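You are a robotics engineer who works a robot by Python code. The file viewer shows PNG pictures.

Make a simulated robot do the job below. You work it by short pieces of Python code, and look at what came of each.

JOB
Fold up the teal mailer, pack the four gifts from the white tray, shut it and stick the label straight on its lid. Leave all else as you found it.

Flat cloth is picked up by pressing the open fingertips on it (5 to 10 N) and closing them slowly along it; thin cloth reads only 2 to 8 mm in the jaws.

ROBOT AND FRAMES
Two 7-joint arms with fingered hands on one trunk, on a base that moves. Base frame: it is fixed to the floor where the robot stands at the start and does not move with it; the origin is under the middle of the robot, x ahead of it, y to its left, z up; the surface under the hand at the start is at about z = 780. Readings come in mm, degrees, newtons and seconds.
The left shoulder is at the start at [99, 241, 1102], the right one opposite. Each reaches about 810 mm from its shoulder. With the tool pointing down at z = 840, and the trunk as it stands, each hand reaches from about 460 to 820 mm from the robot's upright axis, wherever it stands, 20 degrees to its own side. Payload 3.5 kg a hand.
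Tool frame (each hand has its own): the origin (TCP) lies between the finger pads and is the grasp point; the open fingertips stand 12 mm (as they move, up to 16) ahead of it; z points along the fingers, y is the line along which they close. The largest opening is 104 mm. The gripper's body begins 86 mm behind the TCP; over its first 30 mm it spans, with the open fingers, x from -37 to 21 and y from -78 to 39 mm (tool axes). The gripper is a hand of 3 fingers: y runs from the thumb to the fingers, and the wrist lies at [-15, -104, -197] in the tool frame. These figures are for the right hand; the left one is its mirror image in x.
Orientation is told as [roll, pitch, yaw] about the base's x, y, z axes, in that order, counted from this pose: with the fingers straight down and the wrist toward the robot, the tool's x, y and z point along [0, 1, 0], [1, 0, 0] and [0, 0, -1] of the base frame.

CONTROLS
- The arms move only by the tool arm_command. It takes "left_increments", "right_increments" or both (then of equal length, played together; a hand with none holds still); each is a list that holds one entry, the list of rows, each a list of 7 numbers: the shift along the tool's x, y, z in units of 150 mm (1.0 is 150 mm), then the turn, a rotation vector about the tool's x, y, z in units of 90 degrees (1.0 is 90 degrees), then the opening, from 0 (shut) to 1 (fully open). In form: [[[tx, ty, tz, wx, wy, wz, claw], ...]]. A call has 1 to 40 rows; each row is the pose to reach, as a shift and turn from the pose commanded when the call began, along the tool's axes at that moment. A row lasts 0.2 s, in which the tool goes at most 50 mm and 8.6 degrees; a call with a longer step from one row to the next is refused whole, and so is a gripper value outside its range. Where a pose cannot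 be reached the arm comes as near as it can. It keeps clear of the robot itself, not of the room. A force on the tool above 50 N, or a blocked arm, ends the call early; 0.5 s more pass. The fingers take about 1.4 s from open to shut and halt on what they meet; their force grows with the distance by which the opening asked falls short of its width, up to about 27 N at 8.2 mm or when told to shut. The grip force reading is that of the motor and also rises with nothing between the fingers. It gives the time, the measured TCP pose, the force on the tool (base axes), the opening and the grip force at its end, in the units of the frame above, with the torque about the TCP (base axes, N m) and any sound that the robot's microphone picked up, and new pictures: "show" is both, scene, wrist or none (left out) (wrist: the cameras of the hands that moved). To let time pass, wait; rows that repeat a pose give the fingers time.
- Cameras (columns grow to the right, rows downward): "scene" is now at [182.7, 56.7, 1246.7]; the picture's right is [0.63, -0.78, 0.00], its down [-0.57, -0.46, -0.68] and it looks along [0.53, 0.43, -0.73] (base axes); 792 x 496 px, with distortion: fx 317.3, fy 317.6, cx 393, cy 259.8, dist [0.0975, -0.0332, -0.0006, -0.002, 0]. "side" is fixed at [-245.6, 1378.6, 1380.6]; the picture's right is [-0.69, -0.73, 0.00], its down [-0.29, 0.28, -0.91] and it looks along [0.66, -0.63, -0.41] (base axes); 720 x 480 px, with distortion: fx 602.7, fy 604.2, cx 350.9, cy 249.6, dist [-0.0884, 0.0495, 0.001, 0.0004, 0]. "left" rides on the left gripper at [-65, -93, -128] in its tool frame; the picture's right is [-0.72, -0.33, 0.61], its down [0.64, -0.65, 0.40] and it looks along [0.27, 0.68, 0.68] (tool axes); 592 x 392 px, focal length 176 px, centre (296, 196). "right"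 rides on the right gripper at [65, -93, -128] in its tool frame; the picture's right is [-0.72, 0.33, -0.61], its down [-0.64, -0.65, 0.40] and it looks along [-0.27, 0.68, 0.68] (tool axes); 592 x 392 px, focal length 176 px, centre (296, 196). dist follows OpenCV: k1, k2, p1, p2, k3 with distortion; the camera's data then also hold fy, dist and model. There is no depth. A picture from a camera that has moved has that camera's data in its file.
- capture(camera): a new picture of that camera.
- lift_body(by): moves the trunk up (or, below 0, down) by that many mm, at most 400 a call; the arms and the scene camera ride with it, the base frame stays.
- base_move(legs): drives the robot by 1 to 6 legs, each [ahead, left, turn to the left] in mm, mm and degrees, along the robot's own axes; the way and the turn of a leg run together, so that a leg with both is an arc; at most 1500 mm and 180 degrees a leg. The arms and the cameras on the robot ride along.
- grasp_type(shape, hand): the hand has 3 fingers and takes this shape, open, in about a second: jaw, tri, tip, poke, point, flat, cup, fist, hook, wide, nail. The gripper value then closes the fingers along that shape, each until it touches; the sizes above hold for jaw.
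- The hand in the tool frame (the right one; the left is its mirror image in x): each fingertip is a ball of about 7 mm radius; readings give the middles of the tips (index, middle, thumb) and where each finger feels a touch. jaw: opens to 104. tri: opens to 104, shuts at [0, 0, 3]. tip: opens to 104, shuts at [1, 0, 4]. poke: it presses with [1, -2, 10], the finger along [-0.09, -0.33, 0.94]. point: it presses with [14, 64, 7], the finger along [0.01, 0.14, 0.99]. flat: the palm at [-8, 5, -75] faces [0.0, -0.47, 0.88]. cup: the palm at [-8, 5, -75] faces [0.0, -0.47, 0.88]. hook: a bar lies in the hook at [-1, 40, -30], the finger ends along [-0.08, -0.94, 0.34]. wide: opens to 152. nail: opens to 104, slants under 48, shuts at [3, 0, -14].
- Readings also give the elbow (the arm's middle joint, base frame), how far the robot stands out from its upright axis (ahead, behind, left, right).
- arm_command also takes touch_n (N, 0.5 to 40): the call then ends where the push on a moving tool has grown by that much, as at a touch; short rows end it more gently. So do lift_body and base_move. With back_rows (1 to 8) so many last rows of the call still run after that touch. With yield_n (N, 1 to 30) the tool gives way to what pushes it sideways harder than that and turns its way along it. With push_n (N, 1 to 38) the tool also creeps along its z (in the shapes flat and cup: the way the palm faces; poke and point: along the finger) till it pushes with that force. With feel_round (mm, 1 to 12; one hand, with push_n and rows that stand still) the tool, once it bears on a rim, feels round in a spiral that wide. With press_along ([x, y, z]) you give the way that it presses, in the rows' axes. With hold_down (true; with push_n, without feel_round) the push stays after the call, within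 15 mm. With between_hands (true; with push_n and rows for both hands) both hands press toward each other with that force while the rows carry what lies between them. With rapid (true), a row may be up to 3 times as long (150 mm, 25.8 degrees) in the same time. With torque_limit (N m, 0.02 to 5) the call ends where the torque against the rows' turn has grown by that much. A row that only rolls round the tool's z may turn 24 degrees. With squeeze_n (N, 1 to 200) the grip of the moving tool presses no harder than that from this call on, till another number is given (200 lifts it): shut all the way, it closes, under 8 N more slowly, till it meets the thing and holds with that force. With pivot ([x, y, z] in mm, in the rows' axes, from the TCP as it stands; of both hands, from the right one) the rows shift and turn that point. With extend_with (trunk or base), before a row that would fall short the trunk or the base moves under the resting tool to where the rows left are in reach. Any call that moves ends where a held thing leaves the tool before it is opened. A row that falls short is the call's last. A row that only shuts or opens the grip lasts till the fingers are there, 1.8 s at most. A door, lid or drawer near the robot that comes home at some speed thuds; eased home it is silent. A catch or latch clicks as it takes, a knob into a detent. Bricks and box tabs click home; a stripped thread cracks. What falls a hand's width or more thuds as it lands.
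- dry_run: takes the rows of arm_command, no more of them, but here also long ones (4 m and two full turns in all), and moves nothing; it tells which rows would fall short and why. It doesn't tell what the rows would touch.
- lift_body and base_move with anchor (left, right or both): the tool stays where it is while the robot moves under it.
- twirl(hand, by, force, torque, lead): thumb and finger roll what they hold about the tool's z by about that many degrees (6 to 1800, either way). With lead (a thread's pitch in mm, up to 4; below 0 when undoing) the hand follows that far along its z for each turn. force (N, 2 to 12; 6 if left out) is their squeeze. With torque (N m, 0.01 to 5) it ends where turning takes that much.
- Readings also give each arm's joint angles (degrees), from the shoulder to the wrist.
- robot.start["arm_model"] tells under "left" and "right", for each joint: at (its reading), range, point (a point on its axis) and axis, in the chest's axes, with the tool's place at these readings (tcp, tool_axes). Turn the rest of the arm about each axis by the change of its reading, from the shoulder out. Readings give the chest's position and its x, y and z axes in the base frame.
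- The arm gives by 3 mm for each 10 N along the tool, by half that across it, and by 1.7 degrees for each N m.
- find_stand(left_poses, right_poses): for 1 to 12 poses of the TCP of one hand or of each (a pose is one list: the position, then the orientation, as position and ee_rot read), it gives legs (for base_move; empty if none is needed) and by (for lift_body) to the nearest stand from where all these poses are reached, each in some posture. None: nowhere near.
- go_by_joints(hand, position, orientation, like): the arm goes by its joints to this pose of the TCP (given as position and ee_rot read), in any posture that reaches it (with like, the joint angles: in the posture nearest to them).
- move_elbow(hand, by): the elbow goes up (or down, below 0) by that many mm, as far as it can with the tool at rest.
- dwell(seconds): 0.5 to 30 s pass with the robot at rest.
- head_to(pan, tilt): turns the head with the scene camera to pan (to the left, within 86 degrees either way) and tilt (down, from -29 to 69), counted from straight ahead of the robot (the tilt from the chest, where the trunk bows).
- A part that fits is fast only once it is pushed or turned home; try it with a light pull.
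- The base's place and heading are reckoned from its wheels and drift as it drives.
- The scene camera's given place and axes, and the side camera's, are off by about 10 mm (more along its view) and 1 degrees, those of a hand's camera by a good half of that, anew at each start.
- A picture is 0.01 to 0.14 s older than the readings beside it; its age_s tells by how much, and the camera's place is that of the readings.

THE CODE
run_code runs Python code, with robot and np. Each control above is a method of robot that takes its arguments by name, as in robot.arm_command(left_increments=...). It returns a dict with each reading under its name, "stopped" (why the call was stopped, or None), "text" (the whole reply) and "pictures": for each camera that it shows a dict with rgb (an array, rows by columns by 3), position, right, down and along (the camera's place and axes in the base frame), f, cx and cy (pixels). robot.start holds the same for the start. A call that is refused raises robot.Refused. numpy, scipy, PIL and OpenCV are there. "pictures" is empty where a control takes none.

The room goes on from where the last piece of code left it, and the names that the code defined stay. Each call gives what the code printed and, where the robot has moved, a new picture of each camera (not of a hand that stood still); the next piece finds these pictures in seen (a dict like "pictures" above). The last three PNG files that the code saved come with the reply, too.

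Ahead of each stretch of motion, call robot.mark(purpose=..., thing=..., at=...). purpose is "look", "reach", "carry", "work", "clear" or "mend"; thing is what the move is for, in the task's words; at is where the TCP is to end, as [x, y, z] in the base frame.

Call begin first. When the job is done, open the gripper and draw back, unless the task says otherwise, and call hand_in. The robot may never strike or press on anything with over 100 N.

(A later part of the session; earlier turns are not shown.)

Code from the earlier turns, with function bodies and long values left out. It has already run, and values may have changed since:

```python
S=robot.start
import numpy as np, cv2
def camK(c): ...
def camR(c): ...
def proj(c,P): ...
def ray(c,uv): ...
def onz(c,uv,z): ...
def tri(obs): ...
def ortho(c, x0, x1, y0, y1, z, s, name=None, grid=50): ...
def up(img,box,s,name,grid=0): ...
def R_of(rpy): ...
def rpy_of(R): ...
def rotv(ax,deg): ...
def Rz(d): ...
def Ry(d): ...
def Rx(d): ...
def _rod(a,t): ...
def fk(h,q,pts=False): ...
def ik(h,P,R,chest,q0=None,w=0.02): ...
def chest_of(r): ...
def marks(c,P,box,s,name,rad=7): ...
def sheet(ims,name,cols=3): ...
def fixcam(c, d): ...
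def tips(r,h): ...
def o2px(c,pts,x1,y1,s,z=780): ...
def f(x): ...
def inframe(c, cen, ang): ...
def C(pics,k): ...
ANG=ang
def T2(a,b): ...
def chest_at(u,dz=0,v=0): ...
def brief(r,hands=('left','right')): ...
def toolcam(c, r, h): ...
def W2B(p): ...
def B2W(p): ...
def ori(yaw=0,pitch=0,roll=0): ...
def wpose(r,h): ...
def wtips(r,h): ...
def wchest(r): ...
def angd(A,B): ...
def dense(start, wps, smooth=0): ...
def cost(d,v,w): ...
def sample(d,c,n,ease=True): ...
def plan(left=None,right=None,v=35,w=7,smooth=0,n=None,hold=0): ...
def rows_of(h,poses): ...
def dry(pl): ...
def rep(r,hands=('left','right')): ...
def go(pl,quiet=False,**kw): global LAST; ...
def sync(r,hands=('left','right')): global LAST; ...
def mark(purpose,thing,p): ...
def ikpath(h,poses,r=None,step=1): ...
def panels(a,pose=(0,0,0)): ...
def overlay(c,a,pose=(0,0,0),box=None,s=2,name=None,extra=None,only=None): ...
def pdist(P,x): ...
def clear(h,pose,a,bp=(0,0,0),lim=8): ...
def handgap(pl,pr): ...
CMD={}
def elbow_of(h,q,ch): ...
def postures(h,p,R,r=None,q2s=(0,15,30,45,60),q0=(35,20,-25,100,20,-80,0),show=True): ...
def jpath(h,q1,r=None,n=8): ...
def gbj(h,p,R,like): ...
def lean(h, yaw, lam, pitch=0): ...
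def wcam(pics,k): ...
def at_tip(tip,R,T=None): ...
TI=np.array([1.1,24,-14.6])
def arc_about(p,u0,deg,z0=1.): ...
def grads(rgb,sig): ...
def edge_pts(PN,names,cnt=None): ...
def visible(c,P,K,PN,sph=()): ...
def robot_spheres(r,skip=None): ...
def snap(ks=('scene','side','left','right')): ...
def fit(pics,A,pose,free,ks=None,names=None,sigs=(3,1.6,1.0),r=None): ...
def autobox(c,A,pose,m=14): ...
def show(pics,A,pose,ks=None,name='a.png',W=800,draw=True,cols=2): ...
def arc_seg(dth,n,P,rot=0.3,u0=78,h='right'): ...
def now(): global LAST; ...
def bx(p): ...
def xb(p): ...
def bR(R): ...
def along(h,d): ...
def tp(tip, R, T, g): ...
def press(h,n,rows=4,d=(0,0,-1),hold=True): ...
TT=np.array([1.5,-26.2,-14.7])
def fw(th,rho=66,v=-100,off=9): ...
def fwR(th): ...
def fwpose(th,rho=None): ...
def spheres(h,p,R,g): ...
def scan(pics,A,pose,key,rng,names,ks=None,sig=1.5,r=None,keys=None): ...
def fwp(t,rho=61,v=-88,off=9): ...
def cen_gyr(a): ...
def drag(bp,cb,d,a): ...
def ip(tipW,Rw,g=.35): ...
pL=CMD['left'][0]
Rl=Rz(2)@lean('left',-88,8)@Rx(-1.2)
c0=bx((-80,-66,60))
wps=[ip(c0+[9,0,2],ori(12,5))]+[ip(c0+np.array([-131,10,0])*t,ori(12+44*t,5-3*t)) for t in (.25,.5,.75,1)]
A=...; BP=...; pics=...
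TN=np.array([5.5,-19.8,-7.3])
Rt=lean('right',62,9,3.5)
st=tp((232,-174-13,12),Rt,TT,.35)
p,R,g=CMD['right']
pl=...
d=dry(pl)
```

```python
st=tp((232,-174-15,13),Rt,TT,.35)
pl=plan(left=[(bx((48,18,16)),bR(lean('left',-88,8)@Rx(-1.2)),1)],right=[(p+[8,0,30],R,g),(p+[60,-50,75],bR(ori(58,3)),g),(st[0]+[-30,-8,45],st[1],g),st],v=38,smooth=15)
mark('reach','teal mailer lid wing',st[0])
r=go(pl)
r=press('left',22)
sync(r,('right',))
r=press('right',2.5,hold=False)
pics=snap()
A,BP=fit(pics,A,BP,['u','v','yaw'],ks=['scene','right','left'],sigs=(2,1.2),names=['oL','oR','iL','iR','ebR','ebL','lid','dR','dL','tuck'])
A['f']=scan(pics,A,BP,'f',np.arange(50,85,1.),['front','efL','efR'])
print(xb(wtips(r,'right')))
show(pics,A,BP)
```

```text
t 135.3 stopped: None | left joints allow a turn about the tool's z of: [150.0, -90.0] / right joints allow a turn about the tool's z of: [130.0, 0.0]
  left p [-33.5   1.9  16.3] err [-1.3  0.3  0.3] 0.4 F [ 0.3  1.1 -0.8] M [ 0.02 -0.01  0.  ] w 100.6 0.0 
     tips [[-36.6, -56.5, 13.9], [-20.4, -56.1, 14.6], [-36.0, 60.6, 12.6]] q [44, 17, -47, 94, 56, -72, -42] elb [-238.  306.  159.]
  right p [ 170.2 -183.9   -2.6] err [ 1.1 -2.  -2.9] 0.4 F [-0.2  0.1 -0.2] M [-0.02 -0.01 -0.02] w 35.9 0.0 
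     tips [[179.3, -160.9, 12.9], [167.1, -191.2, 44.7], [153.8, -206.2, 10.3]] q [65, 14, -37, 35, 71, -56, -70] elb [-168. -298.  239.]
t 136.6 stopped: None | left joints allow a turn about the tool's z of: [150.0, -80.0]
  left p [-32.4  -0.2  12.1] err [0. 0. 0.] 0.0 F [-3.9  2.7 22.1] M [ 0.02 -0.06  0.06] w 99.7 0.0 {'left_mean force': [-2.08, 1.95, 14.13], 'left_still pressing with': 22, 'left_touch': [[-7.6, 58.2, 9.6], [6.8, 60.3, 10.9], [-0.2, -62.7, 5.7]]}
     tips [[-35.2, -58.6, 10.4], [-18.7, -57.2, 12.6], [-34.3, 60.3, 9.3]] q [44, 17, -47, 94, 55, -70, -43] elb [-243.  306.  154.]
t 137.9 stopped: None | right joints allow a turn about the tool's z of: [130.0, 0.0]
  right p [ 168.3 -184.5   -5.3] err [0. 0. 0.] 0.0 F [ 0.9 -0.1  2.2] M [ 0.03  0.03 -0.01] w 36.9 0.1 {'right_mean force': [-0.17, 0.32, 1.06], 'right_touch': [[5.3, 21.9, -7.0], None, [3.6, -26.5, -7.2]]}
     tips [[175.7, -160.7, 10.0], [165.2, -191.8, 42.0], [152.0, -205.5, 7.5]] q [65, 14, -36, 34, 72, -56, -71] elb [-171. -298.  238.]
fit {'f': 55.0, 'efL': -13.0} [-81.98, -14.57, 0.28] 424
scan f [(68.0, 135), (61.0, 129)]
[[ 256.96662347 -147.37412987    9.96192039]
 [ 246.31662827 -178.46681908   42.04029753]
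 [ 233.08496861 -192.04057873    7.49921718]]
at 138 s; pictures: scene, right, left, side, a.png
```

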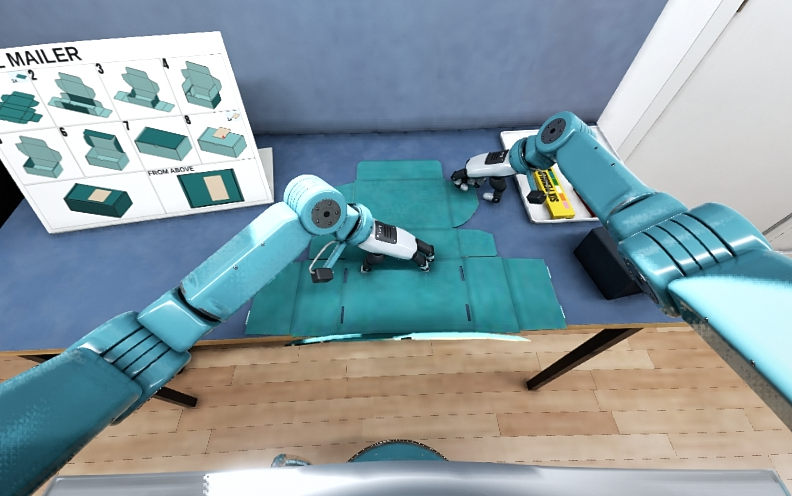

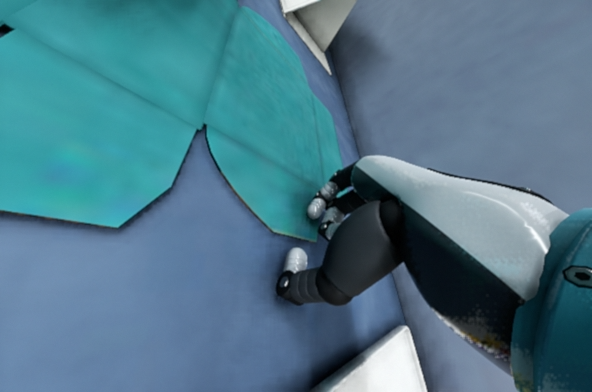

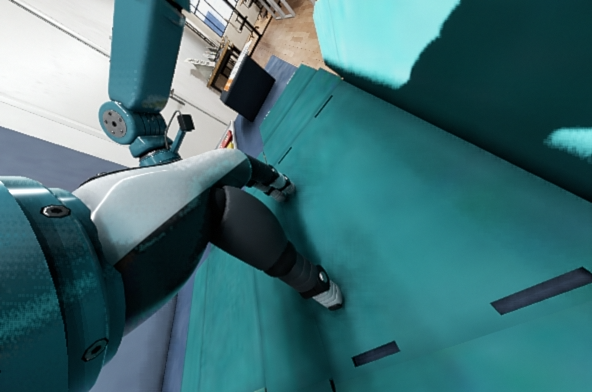

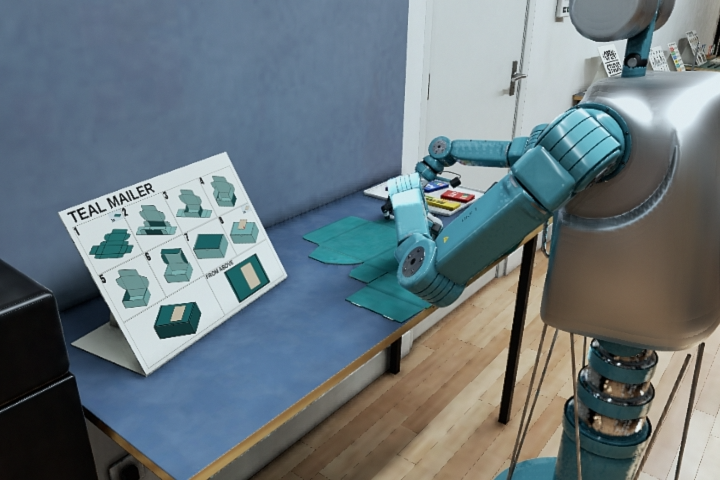

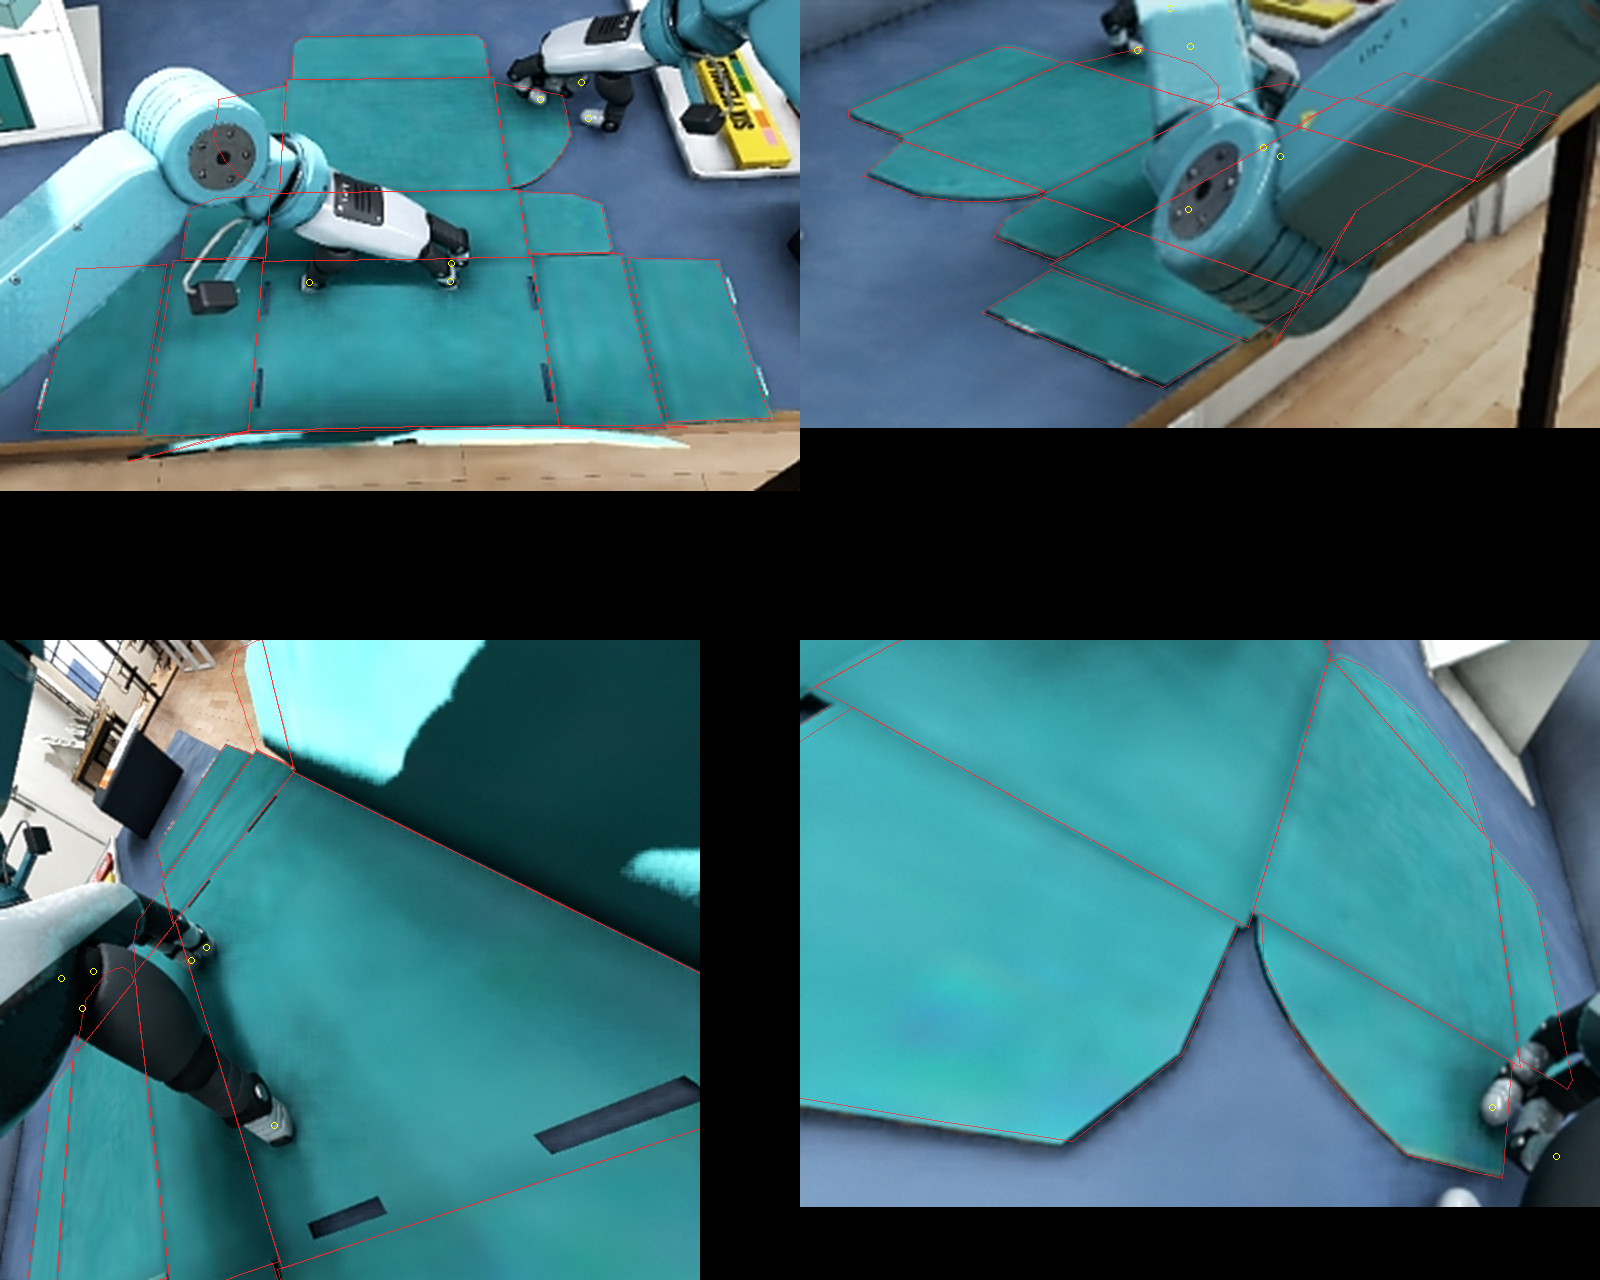

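```python
p,R,g=CMD['right'];th=p+R@TT;Rn=R@Rx(0.0)
Rn=bR(lean('right',62,9,4.2));dv=bR(np.eye(3))@np.array([0,1.,0])
mark('work','teal mailer lid wing',p+dv*45+[0,0,58])
r=go({'right':[(th+dv*d-Rn@TT,Rn,g) for d in (3,6,8,9.5,11,12,13,14,15)]},push_n=2,press_along=along('right',(0,0,-1)),touch_n=4.5)
print(xb(wtips(r,'right')))
if r['stopped']:
    p,R,g=CMD['right'];n0=xb(p+R@TN);print('nail',n0)
    hv=-107.;rho=abs(n0[1]-hv);n00=n0.copy()
    def dpose(a): return (bx((n0[0],hv-rho*np.cos(np.radians(a)),n0[2]+rho*np.sin(np.radians(a))))-R@TN,R,g)
    d=bR(np.eye(3))@np.array([0,np.cos(np.radians(22)),-np.sin(np.radians(22))])
    r=go({'right':[dpose(a) for a in (0,1.5,4,7.5,11,15,19,23,27,31,35,39,43,47,51,55,59,62)]},push_n=6,press_along=along('right',d),hold_down=True)
    rep(r,('left',));p,R=wpose(r,'right');print('nail',xb(p+R@TN))
pics=snap()
```

```text
t 140.2 stopped: None | right joints allow a turn about the tool's z of: [130.0, 0.0]
  right p [ 168.3 -170.2   -3. ] err [0. 0. 0.] 0.0 F [ 0.  -2.8  1.8] M [ 0.05 -0.04 -0.01] w 37.3 0.1 {'right_touch': [[5.0, 23.0, -6.7], None, [6.5, -21.3, -8.7]]}
     tips [[177.3, -146.9, 11.8], [165.1, -177.6, 44.3], [152.3, -193.4, 9.8]] q [65, 13, -37, 35, 70, -55, -69] elb [-174. -294.  238.]
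[[ 258.65440789 -133.60913483   11.77912998]
 [ 246.26076806 -164.22187135   44.32737193]
 [ 233.39461716 -179.96951961    9.82268043]]
at 140 s; pictures: scene, right, side
```

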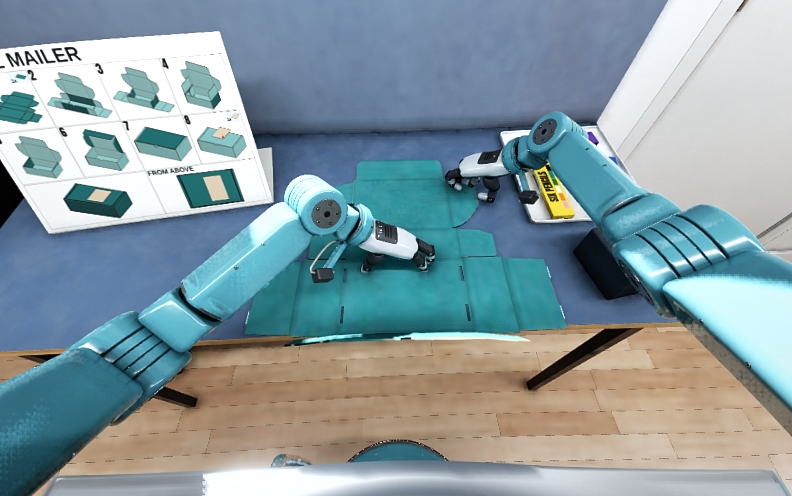

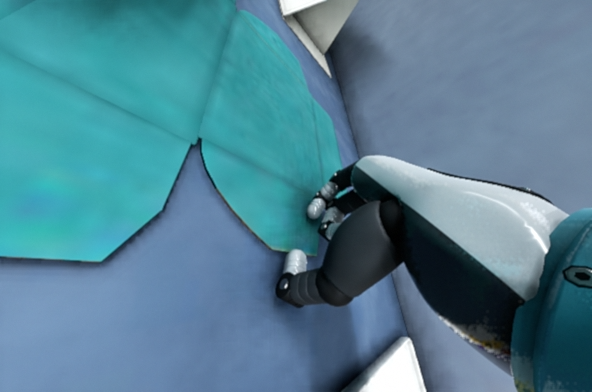

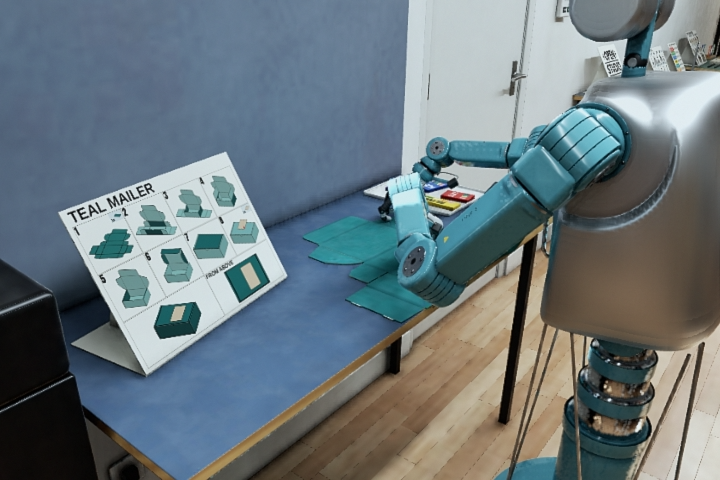

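```python
p,R,g=CMD['right'];n0=xb(p+R@TN);print('nail',n0)
hv=-107.;rho=abs(n0[1]-hv)
def dpose(a): return (bx((n0[0],hv-rho*np.cos(np.radians(a)),n0[2]+rho*np.sin(np.radians(a))))-R@TN,R,g)
d=bR(np.eye(3))@np.array([0,np.cos(np.radians(22)),-np.sin(np.radians(22))])
r=go({'right':[dpose(a) for a in (0,0,0,1.5,4,7.5,11,15,19,23,27,31,35,39,43,47,51,55,59,62)]},push_n=6.5,press_along=along('right',d),hold_down=True)
rep(r,('left',));p,R=wpose(r,'right');print('nail',xb(p+R@TN))
pics=snap()
```

```text
nail [ 234.27537699 -171.64282753    1.95308951]
t 144.7 stopped: None | right joints allow a turn about the tool's z of: [130.0, -10.0]
  right p [ 169.3 -121.7   48.8] err [0. 0. 0.] 0.0 F [ 0.8 -0.8  0.3] M [-0.   -0.03  0.01] w 36.3 0.0 {'right_still pressing with': 6.5}
     tips [[178.3, -98.3, 63.5], [166.0, -128.9, 96.1], [152.6, -143.1, 61.1]] q [66, 12, -40, 48, 64, -59, -53] elb [-169. -292.  242.]
t 144.7 stopped: None | right joints allow a turn about the tool's z of: [130.0, -10.0]
  left p [-32.3  -0.7  12.9] err [ 0.  -0.5  0.8] 0.5 F [ 0.1  0.8 22.9] M [0.03 0.1  0.1 ] w 96.3 0.1 {'left_still pressing with': 22, 'left_touch': [[-8.7, 57.7, 9.1], None, [-3.2, -64.3, 7.1]]}
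     tips [[-35.4, -54.3, 9.4], [-18.6, -59.3, 12.5], [-34.7, 58.1, 9.1]] q [44, 16, -47, 94, 55, -70, -42] elb [-242.  302.  155.]
nail [ 235.46941556 -123.07074713   53.77687104]
at 146 s; pictures: scene, right, left, side
```

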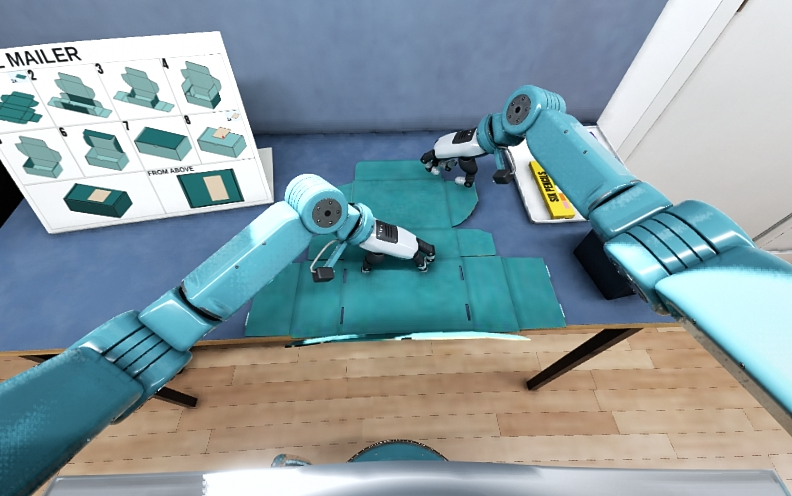

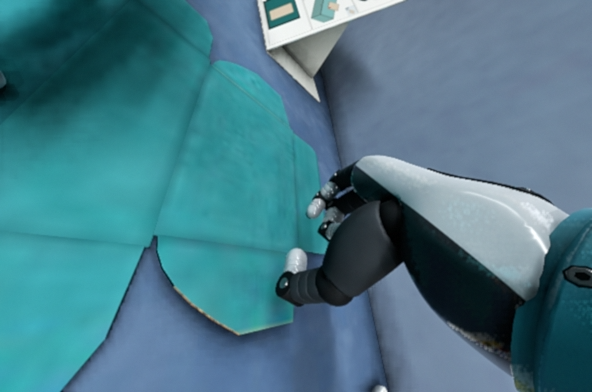

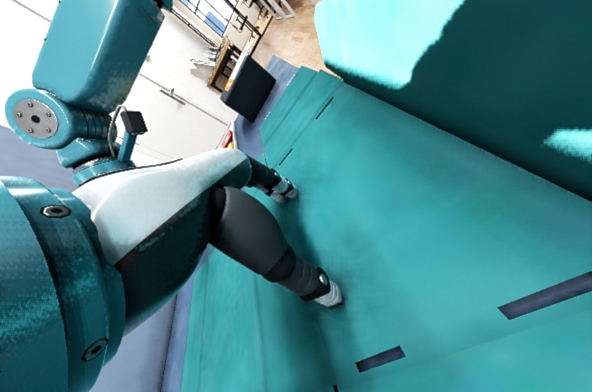

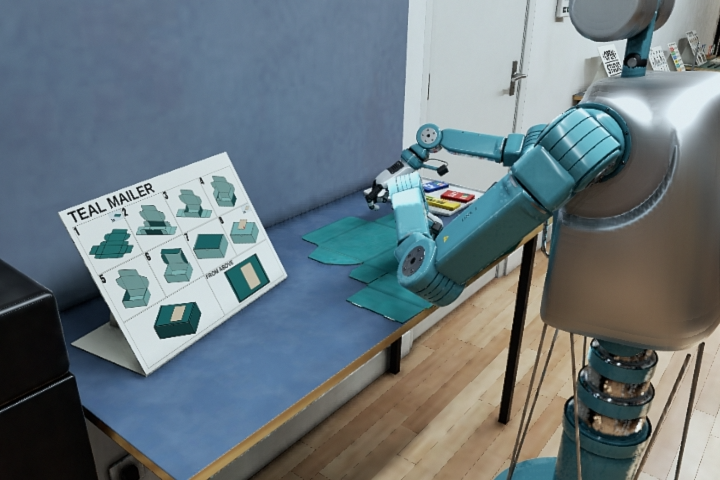

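```python
lib11=r'''
def _mount(h):
    c=S['pictures'][h];R=R_of(S[h+'_ee_rot']);return camR(c)@R,(c['position']-np.array(S[h+'_position']))@R
def campose(h):
    c=robot.capture(camera=h)['pictures'][h];M,t=_mount(h)
    U,_,Vt=np.linalg.svd(camR(c).T@M);R=U@Vt
    return B2W(c['position']-R@t),Rz(-ANG)@R
'''
open('lib11.py','w').write(lib11); exec(lib11)
pc,Rc=campose('right');print(pc,wpose(LAST,'right')[0],angd(Rc,wpose(LAST,'right')[1]))
print(campose('left')[0],wpose(LAST,'left')[0])
A,BP=fit(pics,A,BP,['u','v','yaw'],ks=['scene','right','left'],sigs=(2,1.2),names=['oL','oR','iL','iR','ebR','ebL','lid','dL','tuck'])
A['dR']=scan(pics,A,BP,'dR',np.arange(0,50,1.),['dR'],sig=1.2,ks=['right','scene'])
overlay(wcam(pics,'right'),A,BP,box=(60,120,400,392),s=4,name='a.png')
```

```text
[ 169.98443077 -108.39646114   41.11073213] [ 169.29563012 -121.67168214   48.8       ] 0.19428780570695475
[-31.01158223  -0.15826206  12.20503586] [-32.30605956  -0.72186314  12.9       ]
fit {'f': 68.0, 'efL': -13.0} [-81.16, -14.05, 0.94] 384
scan dR [(10.0, 31)]
at 149 s; pictures: a.png
```

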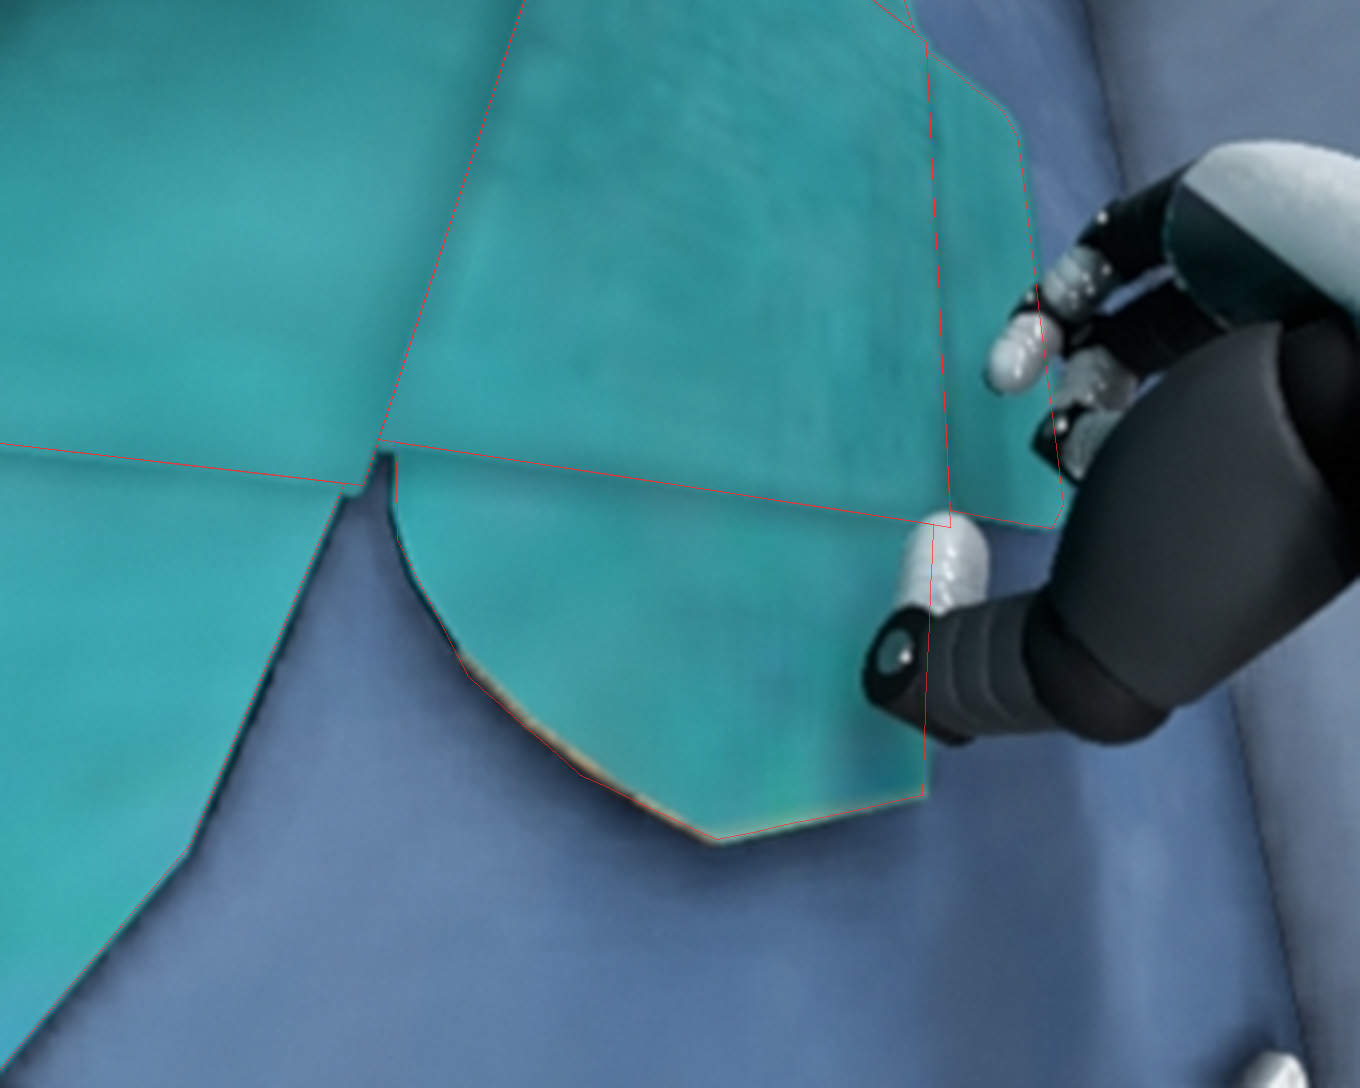

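```python
A['f']=62
CMD['right']=(pc,Rc,.35)
G1=.45;TT1=np.array([1.5,-31.4,-14.7])
def dpt(de,rho,off,u=238):
    t=np.radians(de);return np.array([u,-107-rho*np.cos(t)-off*np.sin(t),1+rho*np.sin(t)-off*np.cos(t)])
Ra=lean('right',64,9,7)
def Rd(k): return lean('right',64+21*k,9+14*k,7-7*k)
p0=[tp((238,-160,52),Ra,TT1,G1),tp((238,-190,34),Ra,TT1,G1),tp((238,-191,9.5),Ra,TT1,G1),tp((238,-181,9.3),Ra,TT1,G1)]
prof=[(10,72,4.0,0),(20,70.8,5.3,0),(35,69,6.8,.1),(50,64,8.7,.4),(70,55,9,.8),(80,53,9,.9),(90,53,9,1)]
p1=[tp(dpt(de,rho,off),Rd(k),TT1,G1) for de,rho,off,k in prof]
print([np.round(dpt(*x[:3]),1) for x in prof[:2]])
for (de,_,_,_),q in zip(prof,p1): print(de,clear('right',q,dict(A,dR=de),BP,4))
print(clear('right',p0[2],A,BP,4))
dry(plan(right=p0+p1,v=12))
mark('reach','teal mailer lid wing',p0[-1][0])
r=go(plan(right=p0,v=14,smooth=4));print(xb(wtips(r,'right')))
overlay(wcam(snap(['right']),'right'),A,BP,box=(200,150,380,330),s=6,name='a.png',extra=wtips(r,'right'))
```

```text
[array([ 238. , -178.6,    9.6]), array([ 238. , -175.3,   20.2])]
10 {'thumb/dR': -2.6, 'thumb/table': 1.2, 'thumbprox/table': 1.2}
20 {'thumb/dR': -2.5}
35 {'thumb/dR': -1.9}
50 {'thumb/dR': -0.3}
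70 {'thumb/dR': -0.0}
80 {'thumb/dR': 0.0}
90 {'thumb/dR': 0.0}
{'thumb/table': 1.2, 'thumbprox/table': 1.2, 'finger/dR': 2.4}
DRY 17 rows: every row is in reach
right fingertips at the last pose, as now bent (base frame): [[754.0, 327.0, 834.0], [751.0, 297.0, 868.0], [754.0, 275.0, 834.0]]
t 153.8 stopped: None | right joints allow a turn about the tool's z of: [130.0, 0.0]
  right p [ 177.3 -163.3   -1.2] err [ 0.2 -0.4 -0.1] 0.2 F [-0.3 -0.3  0.2] M [-0.01 -0.02 -0.01] w 45.6 0.1 
     tips [[186.4, -136.9, 16.5], [173.4, -173.2, 45.6], [160.0, -191.3, 9.7]] q [69, 9, -32, 23, 74, -56, -81] elb [-160. -273.  256.]
[[ 265.5557923  -127.22606872   16.50874102]
 [ 251.93009383 -163.28406952   45.62335795]
 [ 238.18317609 -181.21810672    9.71023274]]
at 154 s; pictures: scene, right, left, side, a.png
```

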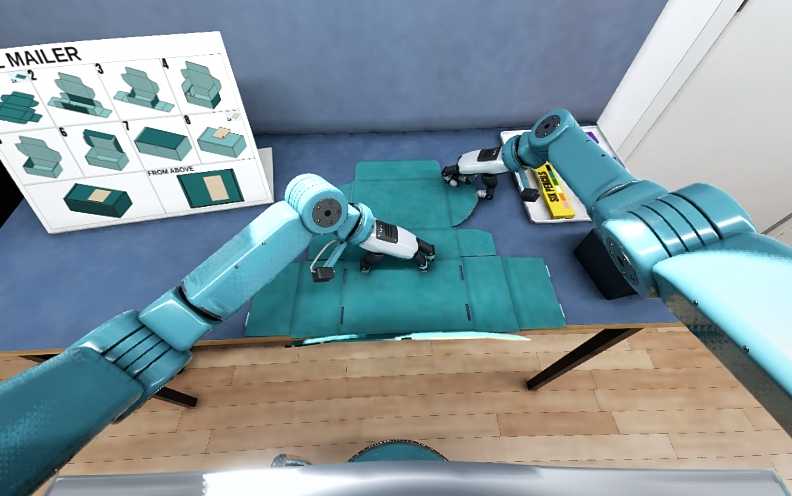

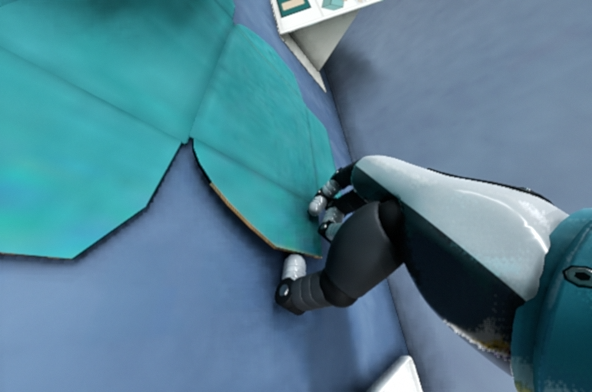

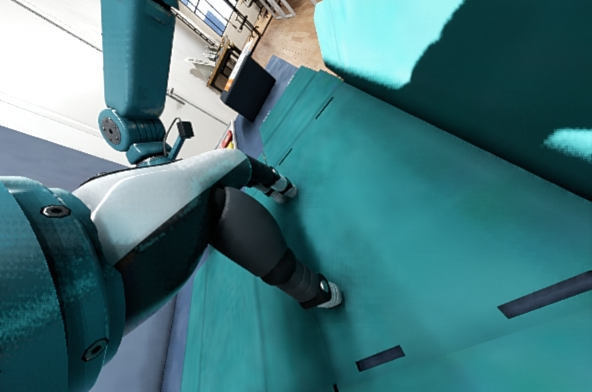

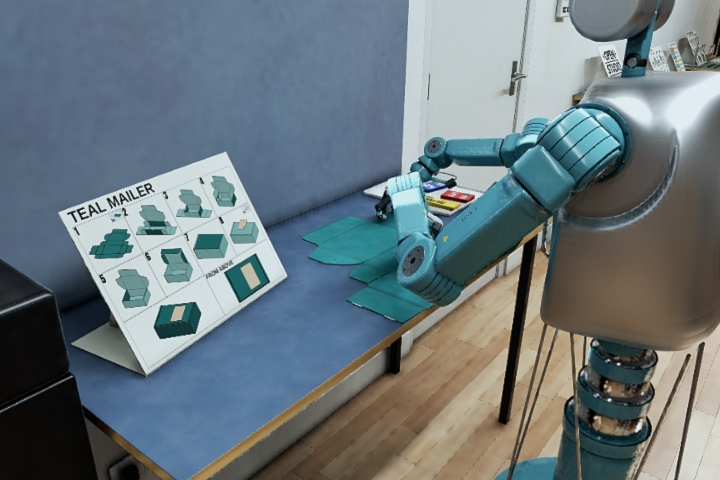

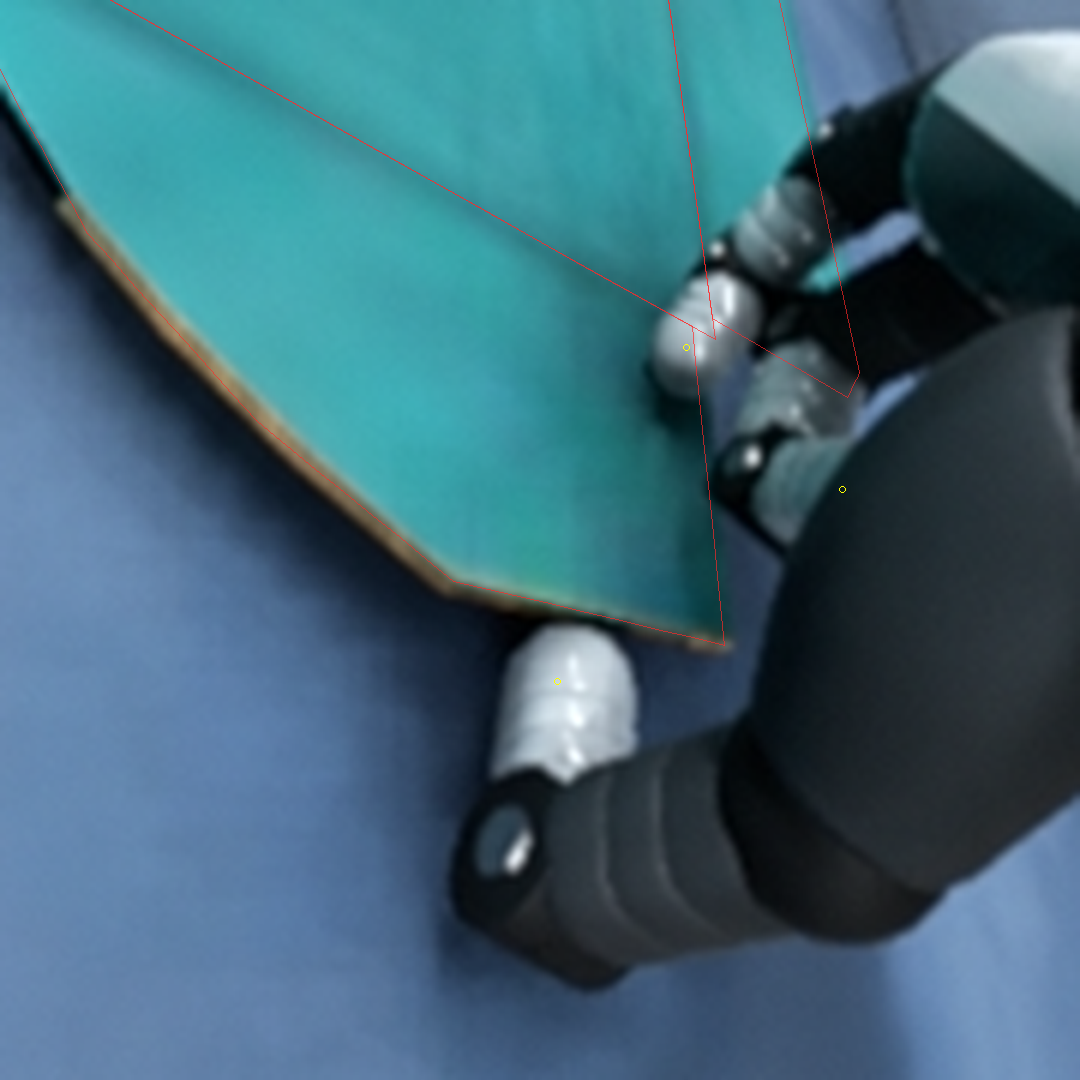

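```python
prof=[(10,71,4.8,0),(14,69.8,5.3,0),(22,69,5.9,0),(35,67.5,7,.1),(50,63,8.7,.4),(70,55,9,.8),(80,53,9,.9),(88,53,9,1)]
p1=[tp(dpt(de,rho,off),Rd(k),TT1,G1) for de,rho,off,k in prof]
mark('work','teal mailer lid wing',p1[-1][0])
pl=plan(right=p1[:4],v=5);pl['right']+=[]
CMDs=CMD['right'];CMD['right']=p1[3];pl2=plan(right=p1[4:],v=9,w=5);CMD['right']=CMDs
r=go({'right':pl['right']+pl2['right']});print(xb(wtips(r,'right')))
pics=snap()
A['dR']=scan(pics,A,BP,'dR',np.arange(0,110,1.),['dR'],sig=1.2,ks=['right','scene'])
show(pics,A,BP)
```

```text
t 158.6 stopped: None | right joints allow a turn about the tool's z of: [110.0, -10.0]
  right p [168.1 -99.2  40.9] err [ 0.1 -2.1  0.2] 0.3 F [-0.4 -2.3 -0.4] M [0.02 0.01 0.01] w 45.1 0.0 {'right_touch': [None, None, [1.0, -23.2, -15.1]]}
     tips [[164.1, -69.1, 54.0], [157.0, -103.2, 87.4], [159.1, -128.4, 54.1]] q [65, 10, -40, 47, 67, -61, -81] elb [-166. -279.  239.]
[[ 244.32147561  -59.04200346   53.95300486]
 [ 236.69638623  -93.01346278   87.43879235]
 [ 238.38602517 -118.25115728   54.14413968]]
scan dR [(88.0, 39), (94.0, 35), (79.0, 30), (68.0, 28)]
at 160 s; pictures: scene, right, side, a.png
```

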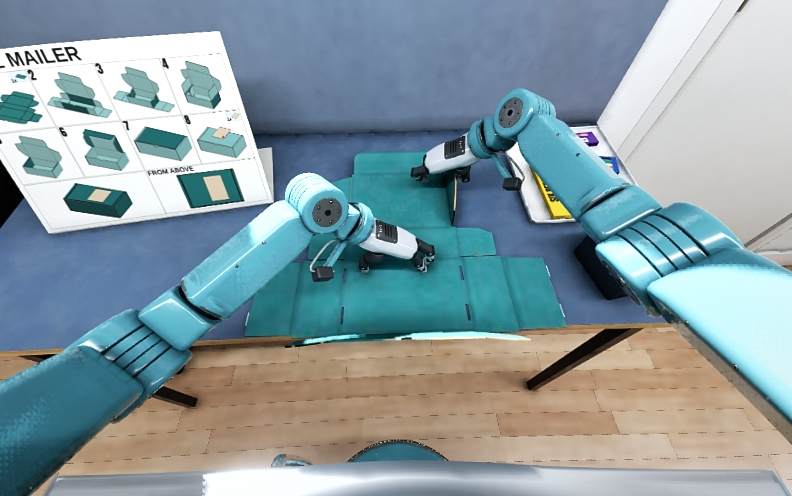

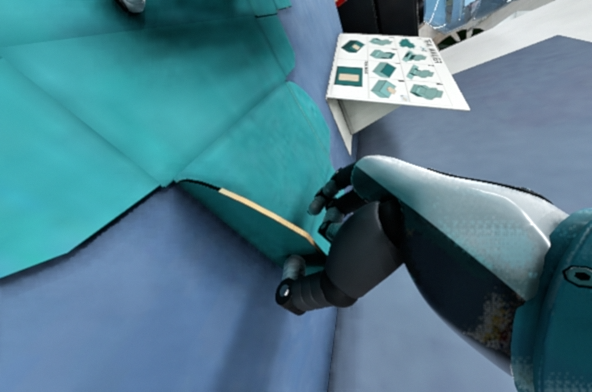

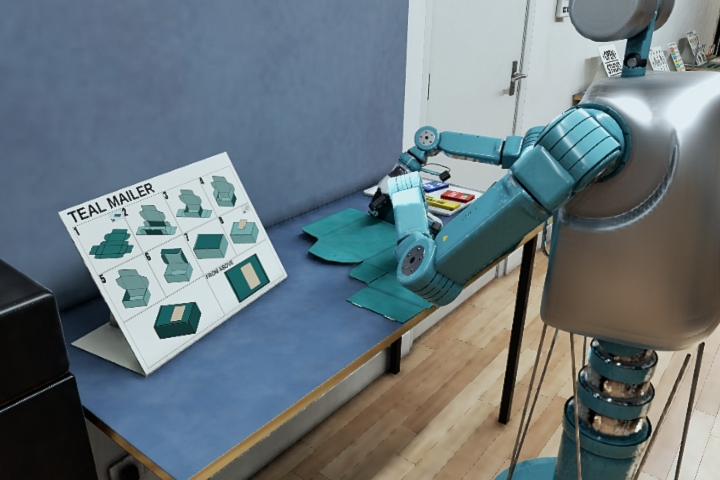

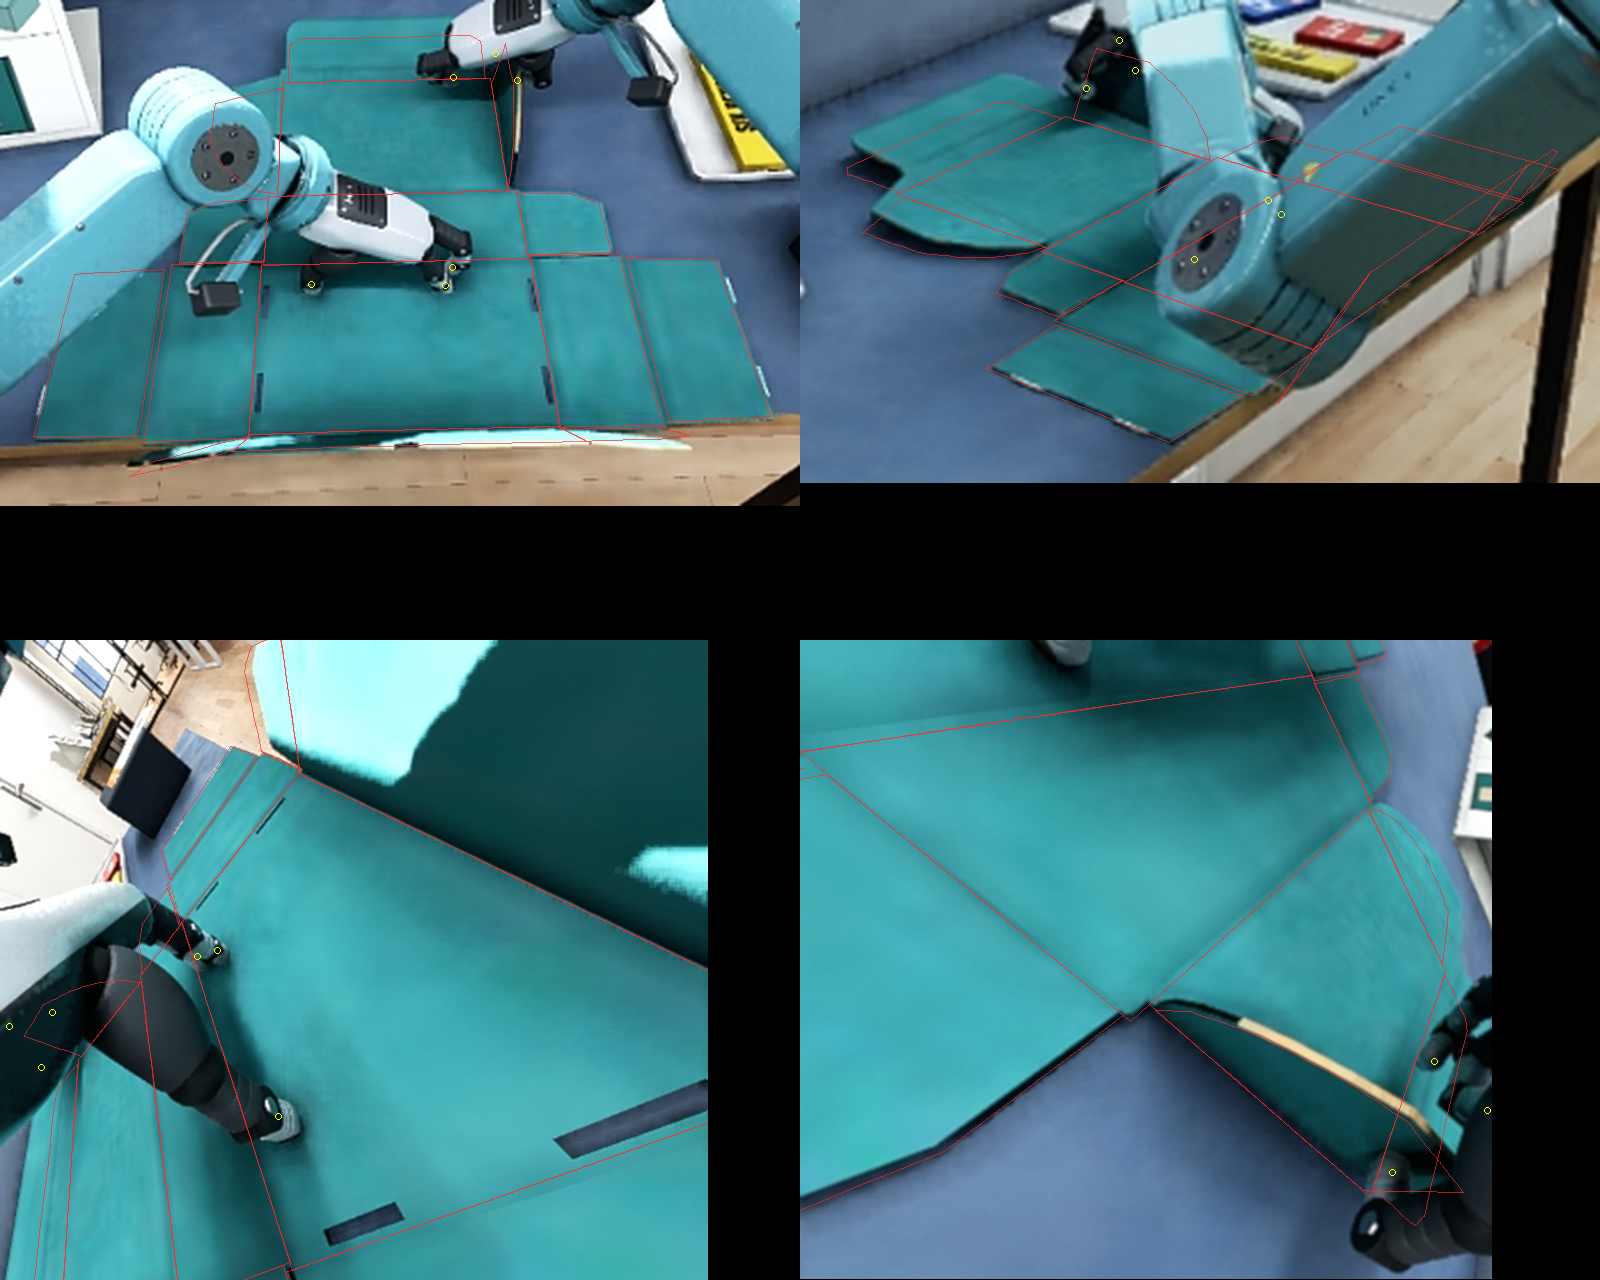

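```python
p,R,g=CMD['right'];th=p+R@TT1
poses=[]
for gg in (.34,.23,.12,.03,0,0):
    poses.append((th-R@np.array([2,-(8.6+50.7*gg),-14.5]),R,gg))
r=go({'right':poses},squeeze_n=14);print(r['right_fingertips'])
pics=snap()
A,BP=fit(pics,dict(A,b=2,lid=4,dR=88),BP,['b','lid','dR','u','v','yaw'],sigs=(2.5,1.2),names=['oL','oR','iL','iR','ebR','ebL','lid','dL','dR','tuck'])
tb=xb(wtips(r,'right'));pin=(tb[0]+tb[2])/2;print(tb,pin)
def lidfr(p,b,l):
    q=Ry(b)@(np.array(p)-[76,0,1]);q=Ry(l)@(q-[75.5,0,0]);return q
def lidto(q,b,l): return Ry(-b)@(Ry(-l)@np.array(q)+[75.5,0,0])+[76,0,1]
ql=lidfr(pin,A['b'],A['lid']);print('pinch in lid frame',ql)
pw,Rw=wpose(r,'right');TP=Rw.T@(bx(pin)-pw);print(TP)
Rb0=Rz(-BP[2])@CMD['right'][1]
def lp(b,l,rot): return tp(lidto(ql,b,l),Ry(-rot)@Rb0,TP,0)
PL=wpose(r,'left')+(.92,)
for b in (20,40,60,70,75,80):
    q=lp(b,10,b*.45);a=dict(A,b=b,lid=10,dR=90)
    print(b,np.round(q[0]),clear('right',q,a,BP,6),clear('left',PL,a,BP,10),handgap(PL,q))
dry(plan(right=[lp(b,min(A['lid']+b*.3,10),b*.45) for b in range(5,76,5)]))
```

```text
t 163.7 stopped: None | right joints allow a turn about the tool's z of: [110.0, -20.0]
  right p [ 168.5 -122.    40.9] err [ 1.6 -2.1 -0.2] 0.3 F [ 0.2 -2.1 -0.7] M [-0.01  0.03  0.01] w 20.4 14.0 {'right_touch': [None, [-8.4, -11.7, -38.7], [2.2, -9.1, -18.3]]}
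     tips [[159.1, -109.3, 54.9], [154.5, -124.0, 97.5], [159.1, -136.0, 56.0]] q [64, 12, -39, 48, 68, -62, -83] elb [-173. -291.  236.]
[[4.0, 12.0, -16.8], [-9.1, -3.0, -57.6], [1.9, -14.6, -17.2]]
fit {'f': 62.0, 'efL': -13.0, 'dR': 78.4, 'b': 3.1, 'lid': 3.1} [-82.62, -14.23, 1.03] 620
[[ 240.01349883  -99.41005797   54.85501573]
 [ 235.05860679 -114.03341523   97.54993894]
 [ 239.46812248 -126.06416718   56.03443366]] [ 239.74081066 -112.73711258   55.4447247 ]
pinch in lid frame [  93.27356133 -112.73711258   40.52532387]
[  2.95  -1.3  -17.  ]
20 [ 138. -123.   96.] {'thumb/dR': 3.6, 'finger/dR': -6.9, 'fingerprox/dR': 3.7, 'middle/dR': -5.7} {'thumb/base': -0.8, 'thumb/table': 1.2, 'finger/base': -0.5, 'finger/table': 1.5, 'finger/back': 7.8} (128.2, 'palm', 'fingerbase')
40 [  96. -123.  136.] {'thumb/dR': 3.6, 'finger/dR': -6.9, 'fingerprox/dR': 3.7, 'middle/dR': -5.7} {'thumb/base': -0.8, 'thumb/table': 1.2, 'finger/base': -0.5, 'finger/table': 1.5, 'finger/back': 7.8} (108.1, 'palm', 'fingerbase')
60 [  42. -124.  159.] {'thumb/dR': 3.6, 'finger/dR': -6.9, 'fingerprox/dR': 3.7, 'middle/dR': -5.7} {'thumb/base': -0.8, 'thumb/table': 1.2, 'finger/base': -0.5, 'finger/table': 1.5, 'finger/back': 7.6} (92.0, 'palm', 'fingerbase')
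70 [  13. -125.  163.] {'thumb/dR': 3.6, 'finger/dR': -6.9, 'fingerprox/dR': 3.7, 'middle/dR': -5.7} {'thumb/base': -0.8, 'thumb/table': 1.2, 'finger/base': -0.5, 'finger/table': 1.5, 'finger/back': 6.9} (84.0, 'palm', 'fingerprox')
75 [  -1. -125.  164.] {'thumb/dR': 3.6, 'finger/dR': -6.9, 'fingerprox/dR': 3.7, 'middle/dR': -5.7} {'thumb/base': -0.8, 'thumb/table': 1.2, 'finger/base': -0.5, 'finger/table': 1.5, 'finger/back': 6.4} (81.3, 'palm', 'fingerprox')
80 [ -16. -125.  162.] {'thumb/dR': 3.6, 'finger/dR': -6.9, 'fingerprox/dR': 3.7, 'middle/dR': -5.7} {'thumb/base': -0.8, 'thumb/table': 1.2, 'finger/base': -0.5, 'finger/table': 1.5, 'finger/back': 5.8, 'collar/lid': 10.0, 'wrist/lid': 4.8, 'wrist/tuck': 8.4, 'wrist/dL': 3.0} (79.7, 'palm', 'fingerbase')
DRY 8 rows: every row is in reach
right fingertips at the last pose, as now bent (base frame): [[579.0, 257.0, 950.0], [553.0, 249.0, 984.0], [582.0, 241.0, 951.0]]
at 167 s; pictures: scene, right, side
```

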